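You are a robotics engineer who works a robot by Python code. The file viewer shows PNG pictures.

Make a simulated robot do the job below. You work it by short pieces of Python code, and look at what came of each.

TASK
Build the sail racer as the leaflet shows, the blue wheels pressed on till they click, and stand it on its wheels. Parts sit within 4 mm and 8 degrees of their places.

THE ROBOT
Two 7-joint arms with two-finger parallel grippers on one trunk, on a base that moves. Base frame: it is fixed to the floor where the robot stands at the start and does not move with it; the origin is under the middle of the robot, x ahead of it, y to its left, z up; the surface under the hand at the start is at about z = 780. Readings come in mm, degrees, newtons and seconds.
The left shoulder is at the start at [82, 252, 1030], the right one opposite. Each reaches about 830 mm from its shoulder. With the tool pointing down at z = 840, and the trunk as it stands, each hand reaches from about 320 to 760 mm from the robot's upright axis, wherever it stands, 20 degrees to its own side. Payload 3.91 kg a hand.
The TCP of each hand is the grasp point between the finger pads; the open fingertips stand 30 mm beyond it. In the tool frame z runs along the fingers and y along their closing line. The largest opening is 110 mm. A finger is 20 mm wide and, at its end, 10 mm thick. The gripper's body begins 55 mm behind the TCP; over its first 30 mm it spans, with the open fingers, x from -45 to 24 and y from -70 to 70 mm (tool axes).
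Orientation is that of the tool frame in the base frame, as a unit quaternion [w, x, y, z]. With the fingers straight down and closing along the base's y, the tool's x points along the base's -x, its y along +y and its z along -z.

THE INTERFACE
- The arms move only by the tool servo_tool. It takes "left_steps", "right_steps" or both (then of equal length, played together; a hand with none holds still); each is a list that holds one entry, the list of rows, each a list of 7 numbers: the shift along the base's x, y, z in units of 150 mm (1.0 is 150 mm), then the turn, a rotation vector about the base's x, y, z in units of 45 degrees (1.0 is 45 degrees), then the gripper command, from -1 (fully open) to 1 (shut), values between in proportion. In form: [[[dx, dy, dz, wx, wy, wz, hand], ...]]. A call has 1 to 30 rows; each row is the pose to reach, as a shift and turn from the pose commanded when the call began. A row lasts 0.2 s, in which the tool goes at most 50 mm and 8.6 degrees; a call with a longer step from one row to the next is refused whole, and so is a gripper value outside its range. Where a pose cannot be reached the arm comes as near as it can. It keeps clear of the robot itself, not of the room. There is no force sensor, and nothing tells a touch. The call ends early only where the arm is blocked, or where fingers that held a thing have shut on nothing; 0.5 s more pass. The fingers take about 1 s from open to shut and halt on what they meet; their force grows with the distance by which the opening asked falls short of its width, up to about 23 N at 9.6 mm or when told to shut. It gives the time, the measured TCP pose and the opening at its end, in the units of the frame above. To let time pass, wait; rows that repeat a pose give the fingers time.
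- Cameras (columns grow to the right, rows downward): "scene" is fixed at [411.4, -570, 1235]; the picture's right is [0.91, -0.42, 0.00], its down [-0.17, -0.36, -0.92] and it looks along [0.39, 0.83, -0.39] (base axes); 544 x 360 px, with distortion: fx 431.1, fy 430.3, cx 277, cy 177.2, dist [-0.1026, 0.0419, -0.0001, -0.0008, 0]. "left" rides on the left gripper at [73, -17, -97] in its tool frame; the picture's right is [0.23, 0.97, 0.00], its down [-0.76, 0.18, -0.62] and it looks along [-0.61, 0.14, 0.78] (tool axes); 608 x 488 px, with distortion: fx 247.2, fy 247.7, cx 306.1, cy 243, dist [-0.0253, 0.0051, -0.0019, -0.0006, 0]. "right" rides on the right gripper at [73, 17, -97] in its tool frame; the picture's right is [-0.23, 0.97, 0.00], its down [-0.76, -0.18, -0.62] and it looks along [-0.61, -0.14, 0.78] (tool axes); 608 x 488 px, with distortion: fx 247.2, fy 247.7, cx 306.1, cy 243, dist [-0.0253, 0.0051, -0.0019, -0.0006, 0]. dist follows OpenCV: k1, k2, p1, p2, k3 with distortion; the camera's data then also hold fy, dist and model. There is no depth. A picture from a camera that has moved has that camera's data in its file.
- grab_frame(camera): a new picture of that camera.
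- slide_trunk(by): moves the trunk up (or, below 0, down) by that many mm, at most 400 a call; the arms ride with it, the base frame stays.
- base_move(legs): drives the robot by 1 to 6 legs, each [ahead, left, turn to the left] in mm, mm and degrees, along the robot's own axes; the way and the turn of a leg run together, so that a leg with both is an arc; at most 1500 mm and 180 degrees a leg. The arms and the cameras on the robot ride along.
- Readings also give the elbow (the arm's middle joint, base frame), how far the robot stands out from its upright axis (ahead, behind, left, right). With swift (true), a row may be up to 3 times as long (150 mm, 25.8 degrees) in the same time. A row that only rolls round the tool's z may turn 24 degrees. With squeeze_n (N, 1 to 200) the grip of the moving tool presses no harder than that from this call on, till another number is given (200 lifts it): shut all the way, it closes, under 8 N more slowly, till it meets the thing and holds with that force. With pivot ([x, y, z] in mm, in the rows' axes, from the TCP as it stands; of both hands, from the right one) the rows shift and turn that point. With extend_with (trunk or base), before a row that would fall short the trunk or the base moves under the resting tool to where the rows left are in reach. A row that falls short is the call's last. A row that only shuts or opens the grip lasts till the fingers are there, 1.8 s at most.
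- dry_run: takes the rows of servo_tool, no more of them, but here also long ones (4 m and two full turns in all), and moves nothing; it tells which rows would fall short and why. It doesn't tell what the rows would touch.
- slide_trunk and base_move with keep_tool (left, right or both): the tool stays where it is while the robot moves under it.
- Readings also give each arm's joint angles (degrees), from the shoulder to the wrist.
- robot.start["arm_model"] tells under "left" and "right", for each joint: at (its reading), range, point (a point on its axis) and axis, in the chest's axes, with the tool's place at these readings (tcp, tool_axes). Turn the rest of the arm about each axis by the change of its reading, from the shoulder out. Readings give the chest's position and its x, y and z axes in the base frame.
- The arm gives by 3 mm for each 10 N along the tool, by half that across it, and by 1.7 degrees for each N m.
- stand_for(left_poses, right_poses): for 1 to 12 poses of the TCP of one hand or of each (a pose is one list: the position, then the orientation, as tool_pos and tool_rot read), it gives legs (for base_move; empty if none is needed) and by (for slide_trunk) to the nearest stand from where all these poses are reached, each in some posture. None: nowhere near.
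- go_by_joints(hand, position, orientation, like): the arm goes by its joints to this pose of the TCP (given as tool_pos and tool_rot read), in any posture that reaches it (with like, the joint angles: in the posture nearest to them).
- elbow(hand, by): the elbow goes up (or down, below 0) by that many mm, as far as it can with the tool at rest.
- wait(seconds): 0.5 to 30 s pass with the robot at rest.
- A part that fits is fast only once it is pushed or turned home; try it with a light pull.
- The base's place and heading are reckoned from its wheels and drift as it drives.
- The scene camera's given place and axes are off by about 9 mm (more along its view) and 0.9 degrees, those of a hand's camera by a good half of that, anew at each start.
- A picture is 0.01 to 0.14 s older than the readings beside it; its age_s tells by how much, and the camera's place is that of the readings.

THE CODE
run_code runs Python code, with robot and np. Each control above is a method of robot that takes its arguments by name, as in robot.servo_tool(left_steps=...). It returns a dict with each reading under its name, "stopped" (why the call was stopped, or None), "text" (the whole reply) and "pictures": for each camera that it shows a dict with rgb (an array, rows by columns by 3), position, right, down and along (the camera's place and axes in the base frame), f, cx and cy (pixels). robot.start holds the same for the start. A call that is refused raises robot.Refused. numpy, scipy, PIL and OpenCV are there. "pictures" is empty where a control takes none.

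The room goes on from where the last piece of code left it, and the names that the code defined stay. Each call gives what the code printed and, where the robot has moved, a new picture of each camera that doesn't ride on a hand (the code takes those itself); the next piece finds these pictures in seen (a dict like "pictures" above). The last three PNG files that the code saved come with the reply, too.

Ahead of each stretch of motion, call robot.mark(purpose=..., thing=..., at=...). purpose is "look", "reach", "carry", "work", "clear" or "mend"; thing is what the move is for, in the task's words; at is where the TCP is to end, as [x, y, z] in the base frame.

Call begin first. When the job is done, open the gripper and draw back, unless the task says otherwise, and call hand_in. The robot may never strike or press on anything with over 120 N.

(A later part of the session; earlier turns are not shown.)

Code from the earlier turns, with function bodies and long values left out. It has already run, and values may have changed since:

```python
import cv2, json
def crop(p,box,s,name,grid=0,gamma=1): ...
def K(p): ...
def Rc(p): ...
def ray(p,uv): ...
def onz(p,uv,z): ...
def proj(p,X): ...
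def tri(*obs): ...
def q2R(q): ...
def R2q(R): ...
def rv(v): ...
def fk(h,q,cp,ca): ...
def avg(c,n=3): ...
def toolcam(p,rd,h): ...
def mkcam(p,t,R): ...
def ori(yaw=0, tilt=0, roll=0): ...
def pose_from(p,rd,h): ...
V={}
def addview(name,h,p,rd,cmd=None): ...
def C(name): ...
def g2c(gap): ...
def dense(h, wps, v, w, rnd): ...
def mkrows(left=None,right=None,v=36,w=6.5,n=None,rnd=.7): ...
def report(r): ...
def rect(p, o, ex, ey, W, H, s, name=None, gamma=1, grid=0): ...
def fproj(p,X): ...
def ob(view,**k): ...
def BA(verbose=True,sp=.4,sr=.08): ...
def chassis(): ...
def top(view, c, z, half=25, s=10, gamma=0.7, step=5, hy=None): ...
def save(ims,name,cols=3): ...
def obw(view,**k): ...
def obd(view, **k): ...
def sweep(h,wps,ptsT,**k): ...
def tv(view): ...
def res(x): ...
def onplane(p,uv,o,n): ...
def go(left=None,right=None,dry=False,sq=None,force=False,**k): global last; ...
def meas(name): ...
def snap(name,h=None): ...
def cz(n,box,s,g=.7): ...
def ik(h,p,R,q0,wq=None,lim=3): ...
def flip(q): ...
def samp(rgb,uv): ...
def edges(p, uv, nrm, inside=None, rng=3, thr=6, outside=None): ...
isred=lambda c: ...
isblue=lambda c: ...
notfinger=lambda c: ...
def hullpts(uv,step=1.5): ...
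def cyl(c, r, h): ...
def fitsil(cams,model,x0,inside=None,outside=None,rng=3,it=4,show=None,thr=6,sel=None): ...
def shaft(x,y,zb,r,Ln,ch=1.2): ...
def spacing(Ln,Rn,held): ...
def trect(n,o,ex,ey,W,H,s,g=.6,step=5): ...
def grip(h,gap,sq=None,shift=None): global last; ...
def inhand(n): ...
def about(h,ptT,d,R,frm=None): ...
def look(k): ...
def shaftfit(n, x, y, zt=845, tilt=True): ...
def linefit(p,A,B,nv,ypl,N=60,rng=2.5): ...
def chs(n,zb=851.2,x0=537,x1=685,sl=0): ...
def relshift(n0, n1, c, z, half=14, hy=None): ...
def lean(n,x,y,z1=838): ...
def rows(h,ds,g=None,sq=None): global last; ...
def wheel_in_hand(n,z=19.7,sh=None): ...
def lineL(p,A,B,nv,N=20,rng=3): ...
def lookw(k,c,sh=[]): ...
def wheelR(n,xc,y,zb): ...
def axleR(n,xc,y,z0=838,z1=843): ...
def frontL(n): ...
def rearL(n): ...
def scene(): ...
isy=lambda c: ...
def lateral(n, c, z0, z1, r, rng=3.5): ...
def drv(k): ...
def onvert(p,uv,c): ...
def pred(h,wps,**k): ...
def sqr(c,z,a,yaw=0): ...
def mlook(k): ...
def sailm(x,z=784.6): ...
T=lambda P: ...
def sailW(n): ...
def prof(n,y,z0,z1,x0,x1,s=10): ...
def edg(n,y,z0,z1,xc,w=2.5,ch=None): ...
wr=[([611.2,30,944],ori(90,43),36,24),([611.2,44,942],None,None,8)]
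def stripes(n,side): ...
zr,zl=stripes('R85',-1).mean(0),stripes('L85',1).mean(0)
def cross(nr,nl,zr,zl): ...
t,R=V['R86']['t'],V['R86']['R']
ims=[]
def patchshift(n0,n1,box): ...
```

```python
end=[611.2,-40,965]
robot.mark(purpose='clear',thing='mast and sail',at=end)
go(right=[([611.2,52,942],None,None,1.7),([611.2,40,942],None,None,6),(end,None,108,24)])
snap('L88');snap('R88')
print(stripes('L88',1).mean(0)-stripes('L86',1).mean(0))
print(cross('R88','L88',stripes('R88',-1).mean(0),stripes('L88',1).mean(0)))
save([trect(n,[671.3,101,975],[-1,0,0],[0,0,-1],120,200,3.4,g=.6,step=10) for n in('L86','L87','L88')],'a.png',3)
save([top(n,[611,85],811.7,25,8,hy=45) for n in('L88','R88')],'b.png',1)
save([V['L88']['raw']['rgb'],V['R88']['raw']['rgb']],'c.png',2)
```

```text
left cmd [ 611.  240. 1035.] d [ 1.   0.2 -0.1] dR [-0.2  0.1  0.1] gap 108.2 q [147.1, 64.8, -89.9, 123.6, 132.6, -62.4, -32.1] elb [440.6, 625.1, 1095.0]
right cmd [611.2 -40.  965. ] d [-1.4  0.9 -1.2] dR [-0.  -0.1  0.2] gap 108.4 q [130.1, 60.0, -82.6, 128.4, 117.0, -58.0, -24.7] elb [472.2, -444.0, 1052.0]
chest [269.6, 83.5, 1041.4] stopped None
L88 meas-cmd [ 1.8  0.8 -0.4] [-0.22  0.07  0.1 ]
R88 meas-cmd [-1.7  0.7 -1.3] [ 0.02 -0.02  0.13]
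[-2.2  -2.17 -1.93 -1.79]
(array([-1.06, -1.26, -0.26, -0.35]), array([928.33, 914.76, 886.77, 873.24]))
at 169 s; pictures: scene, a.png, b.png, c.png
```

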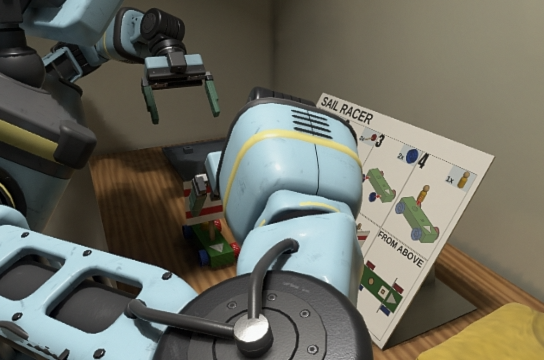

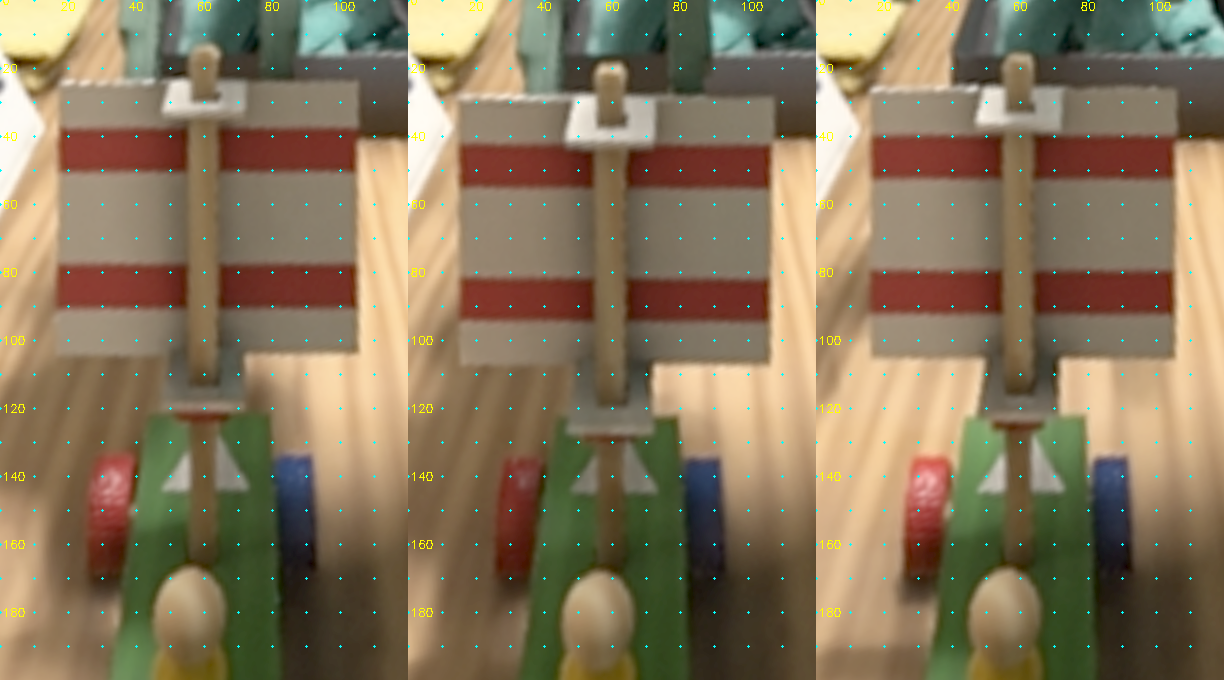

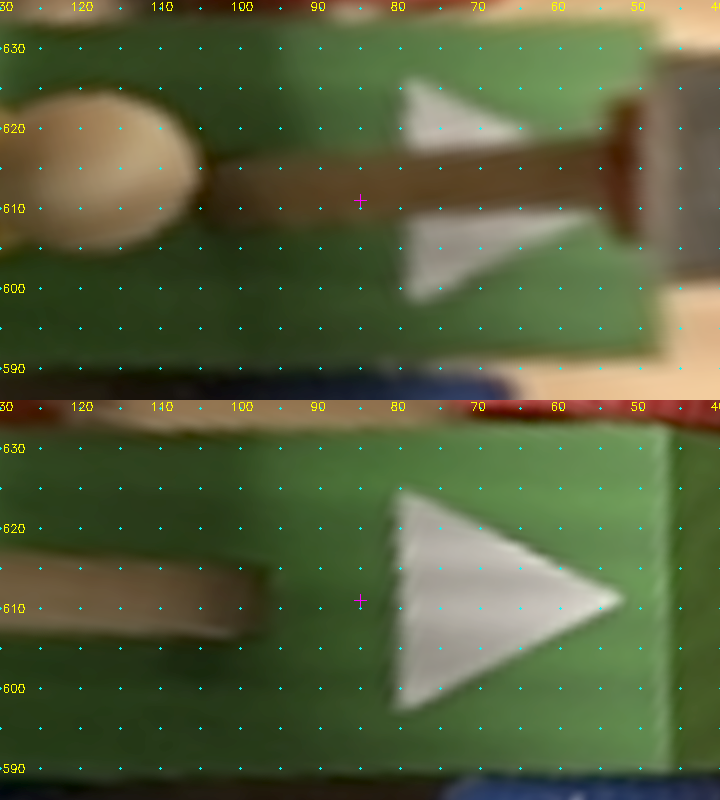

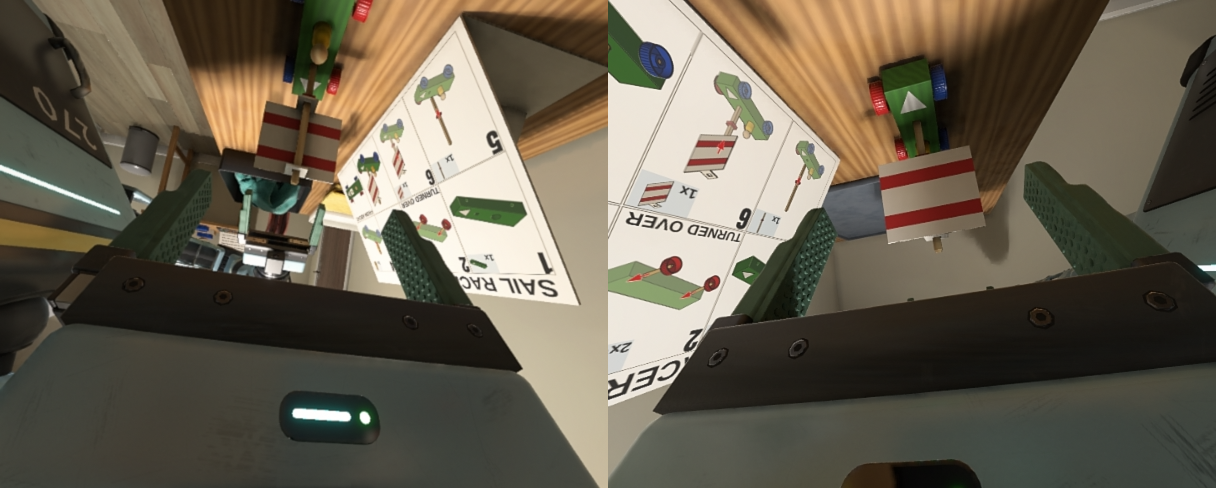

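```python
r=robot.wait(seconds=3)
snap('L89');snap('R89')
print(cross('R89','L89',stripes('R89',-1).mean(0),stripes('L89',1).mean(0)))
print('sail',patchshift('L88','L89',(265,112,335,165)),patchshift('R88','R89',(282,160,365,232)),'car',patchshift('L88','L89',(295,3,375,62)))
save([trect('R89',[541.3,101,975],[1,0,0],[0,0,-1],140,270,3,g=.6,step=20)],'a.png',1)
```

```text
L89 meas-cmd [ 1.8  0.7 -0.4] [-0.21  0.07  0.1 ]
R89 meas-cmd [-1.7  0.6 -1.3] [ 0.02 -0.02  0.13]
(array([-1.06, -1.24, -0.25, -0.33]), array([928.29, 914.73, 886.76, 873.24]))
sail (array([ 0.09, -0.03]), 0.999) (array([-0.01, -0.01]), 0.999) car (array([ 0.09, -0.08]), 0.999)
at 172 s; pictures: scene, a.png
```

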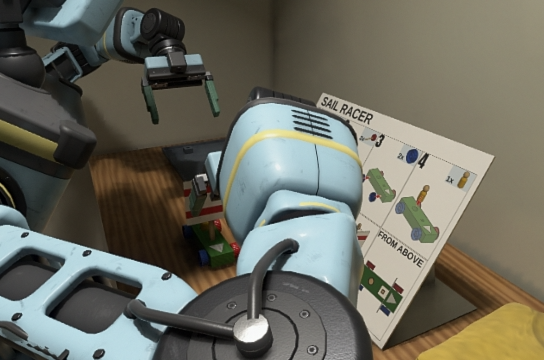

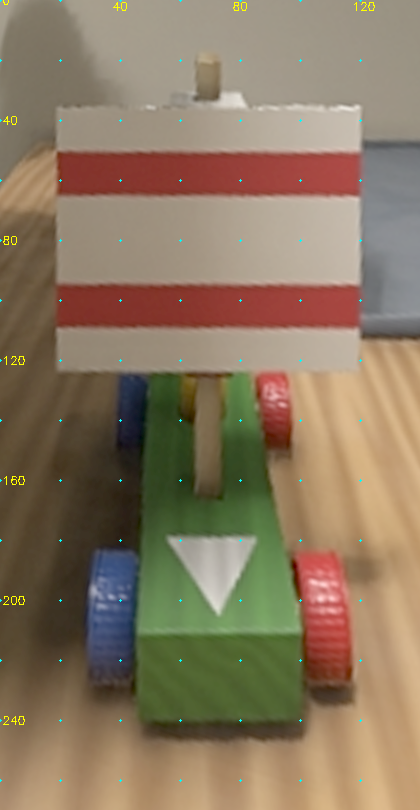

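Request:
hand_in()

```text
Handed in.
```

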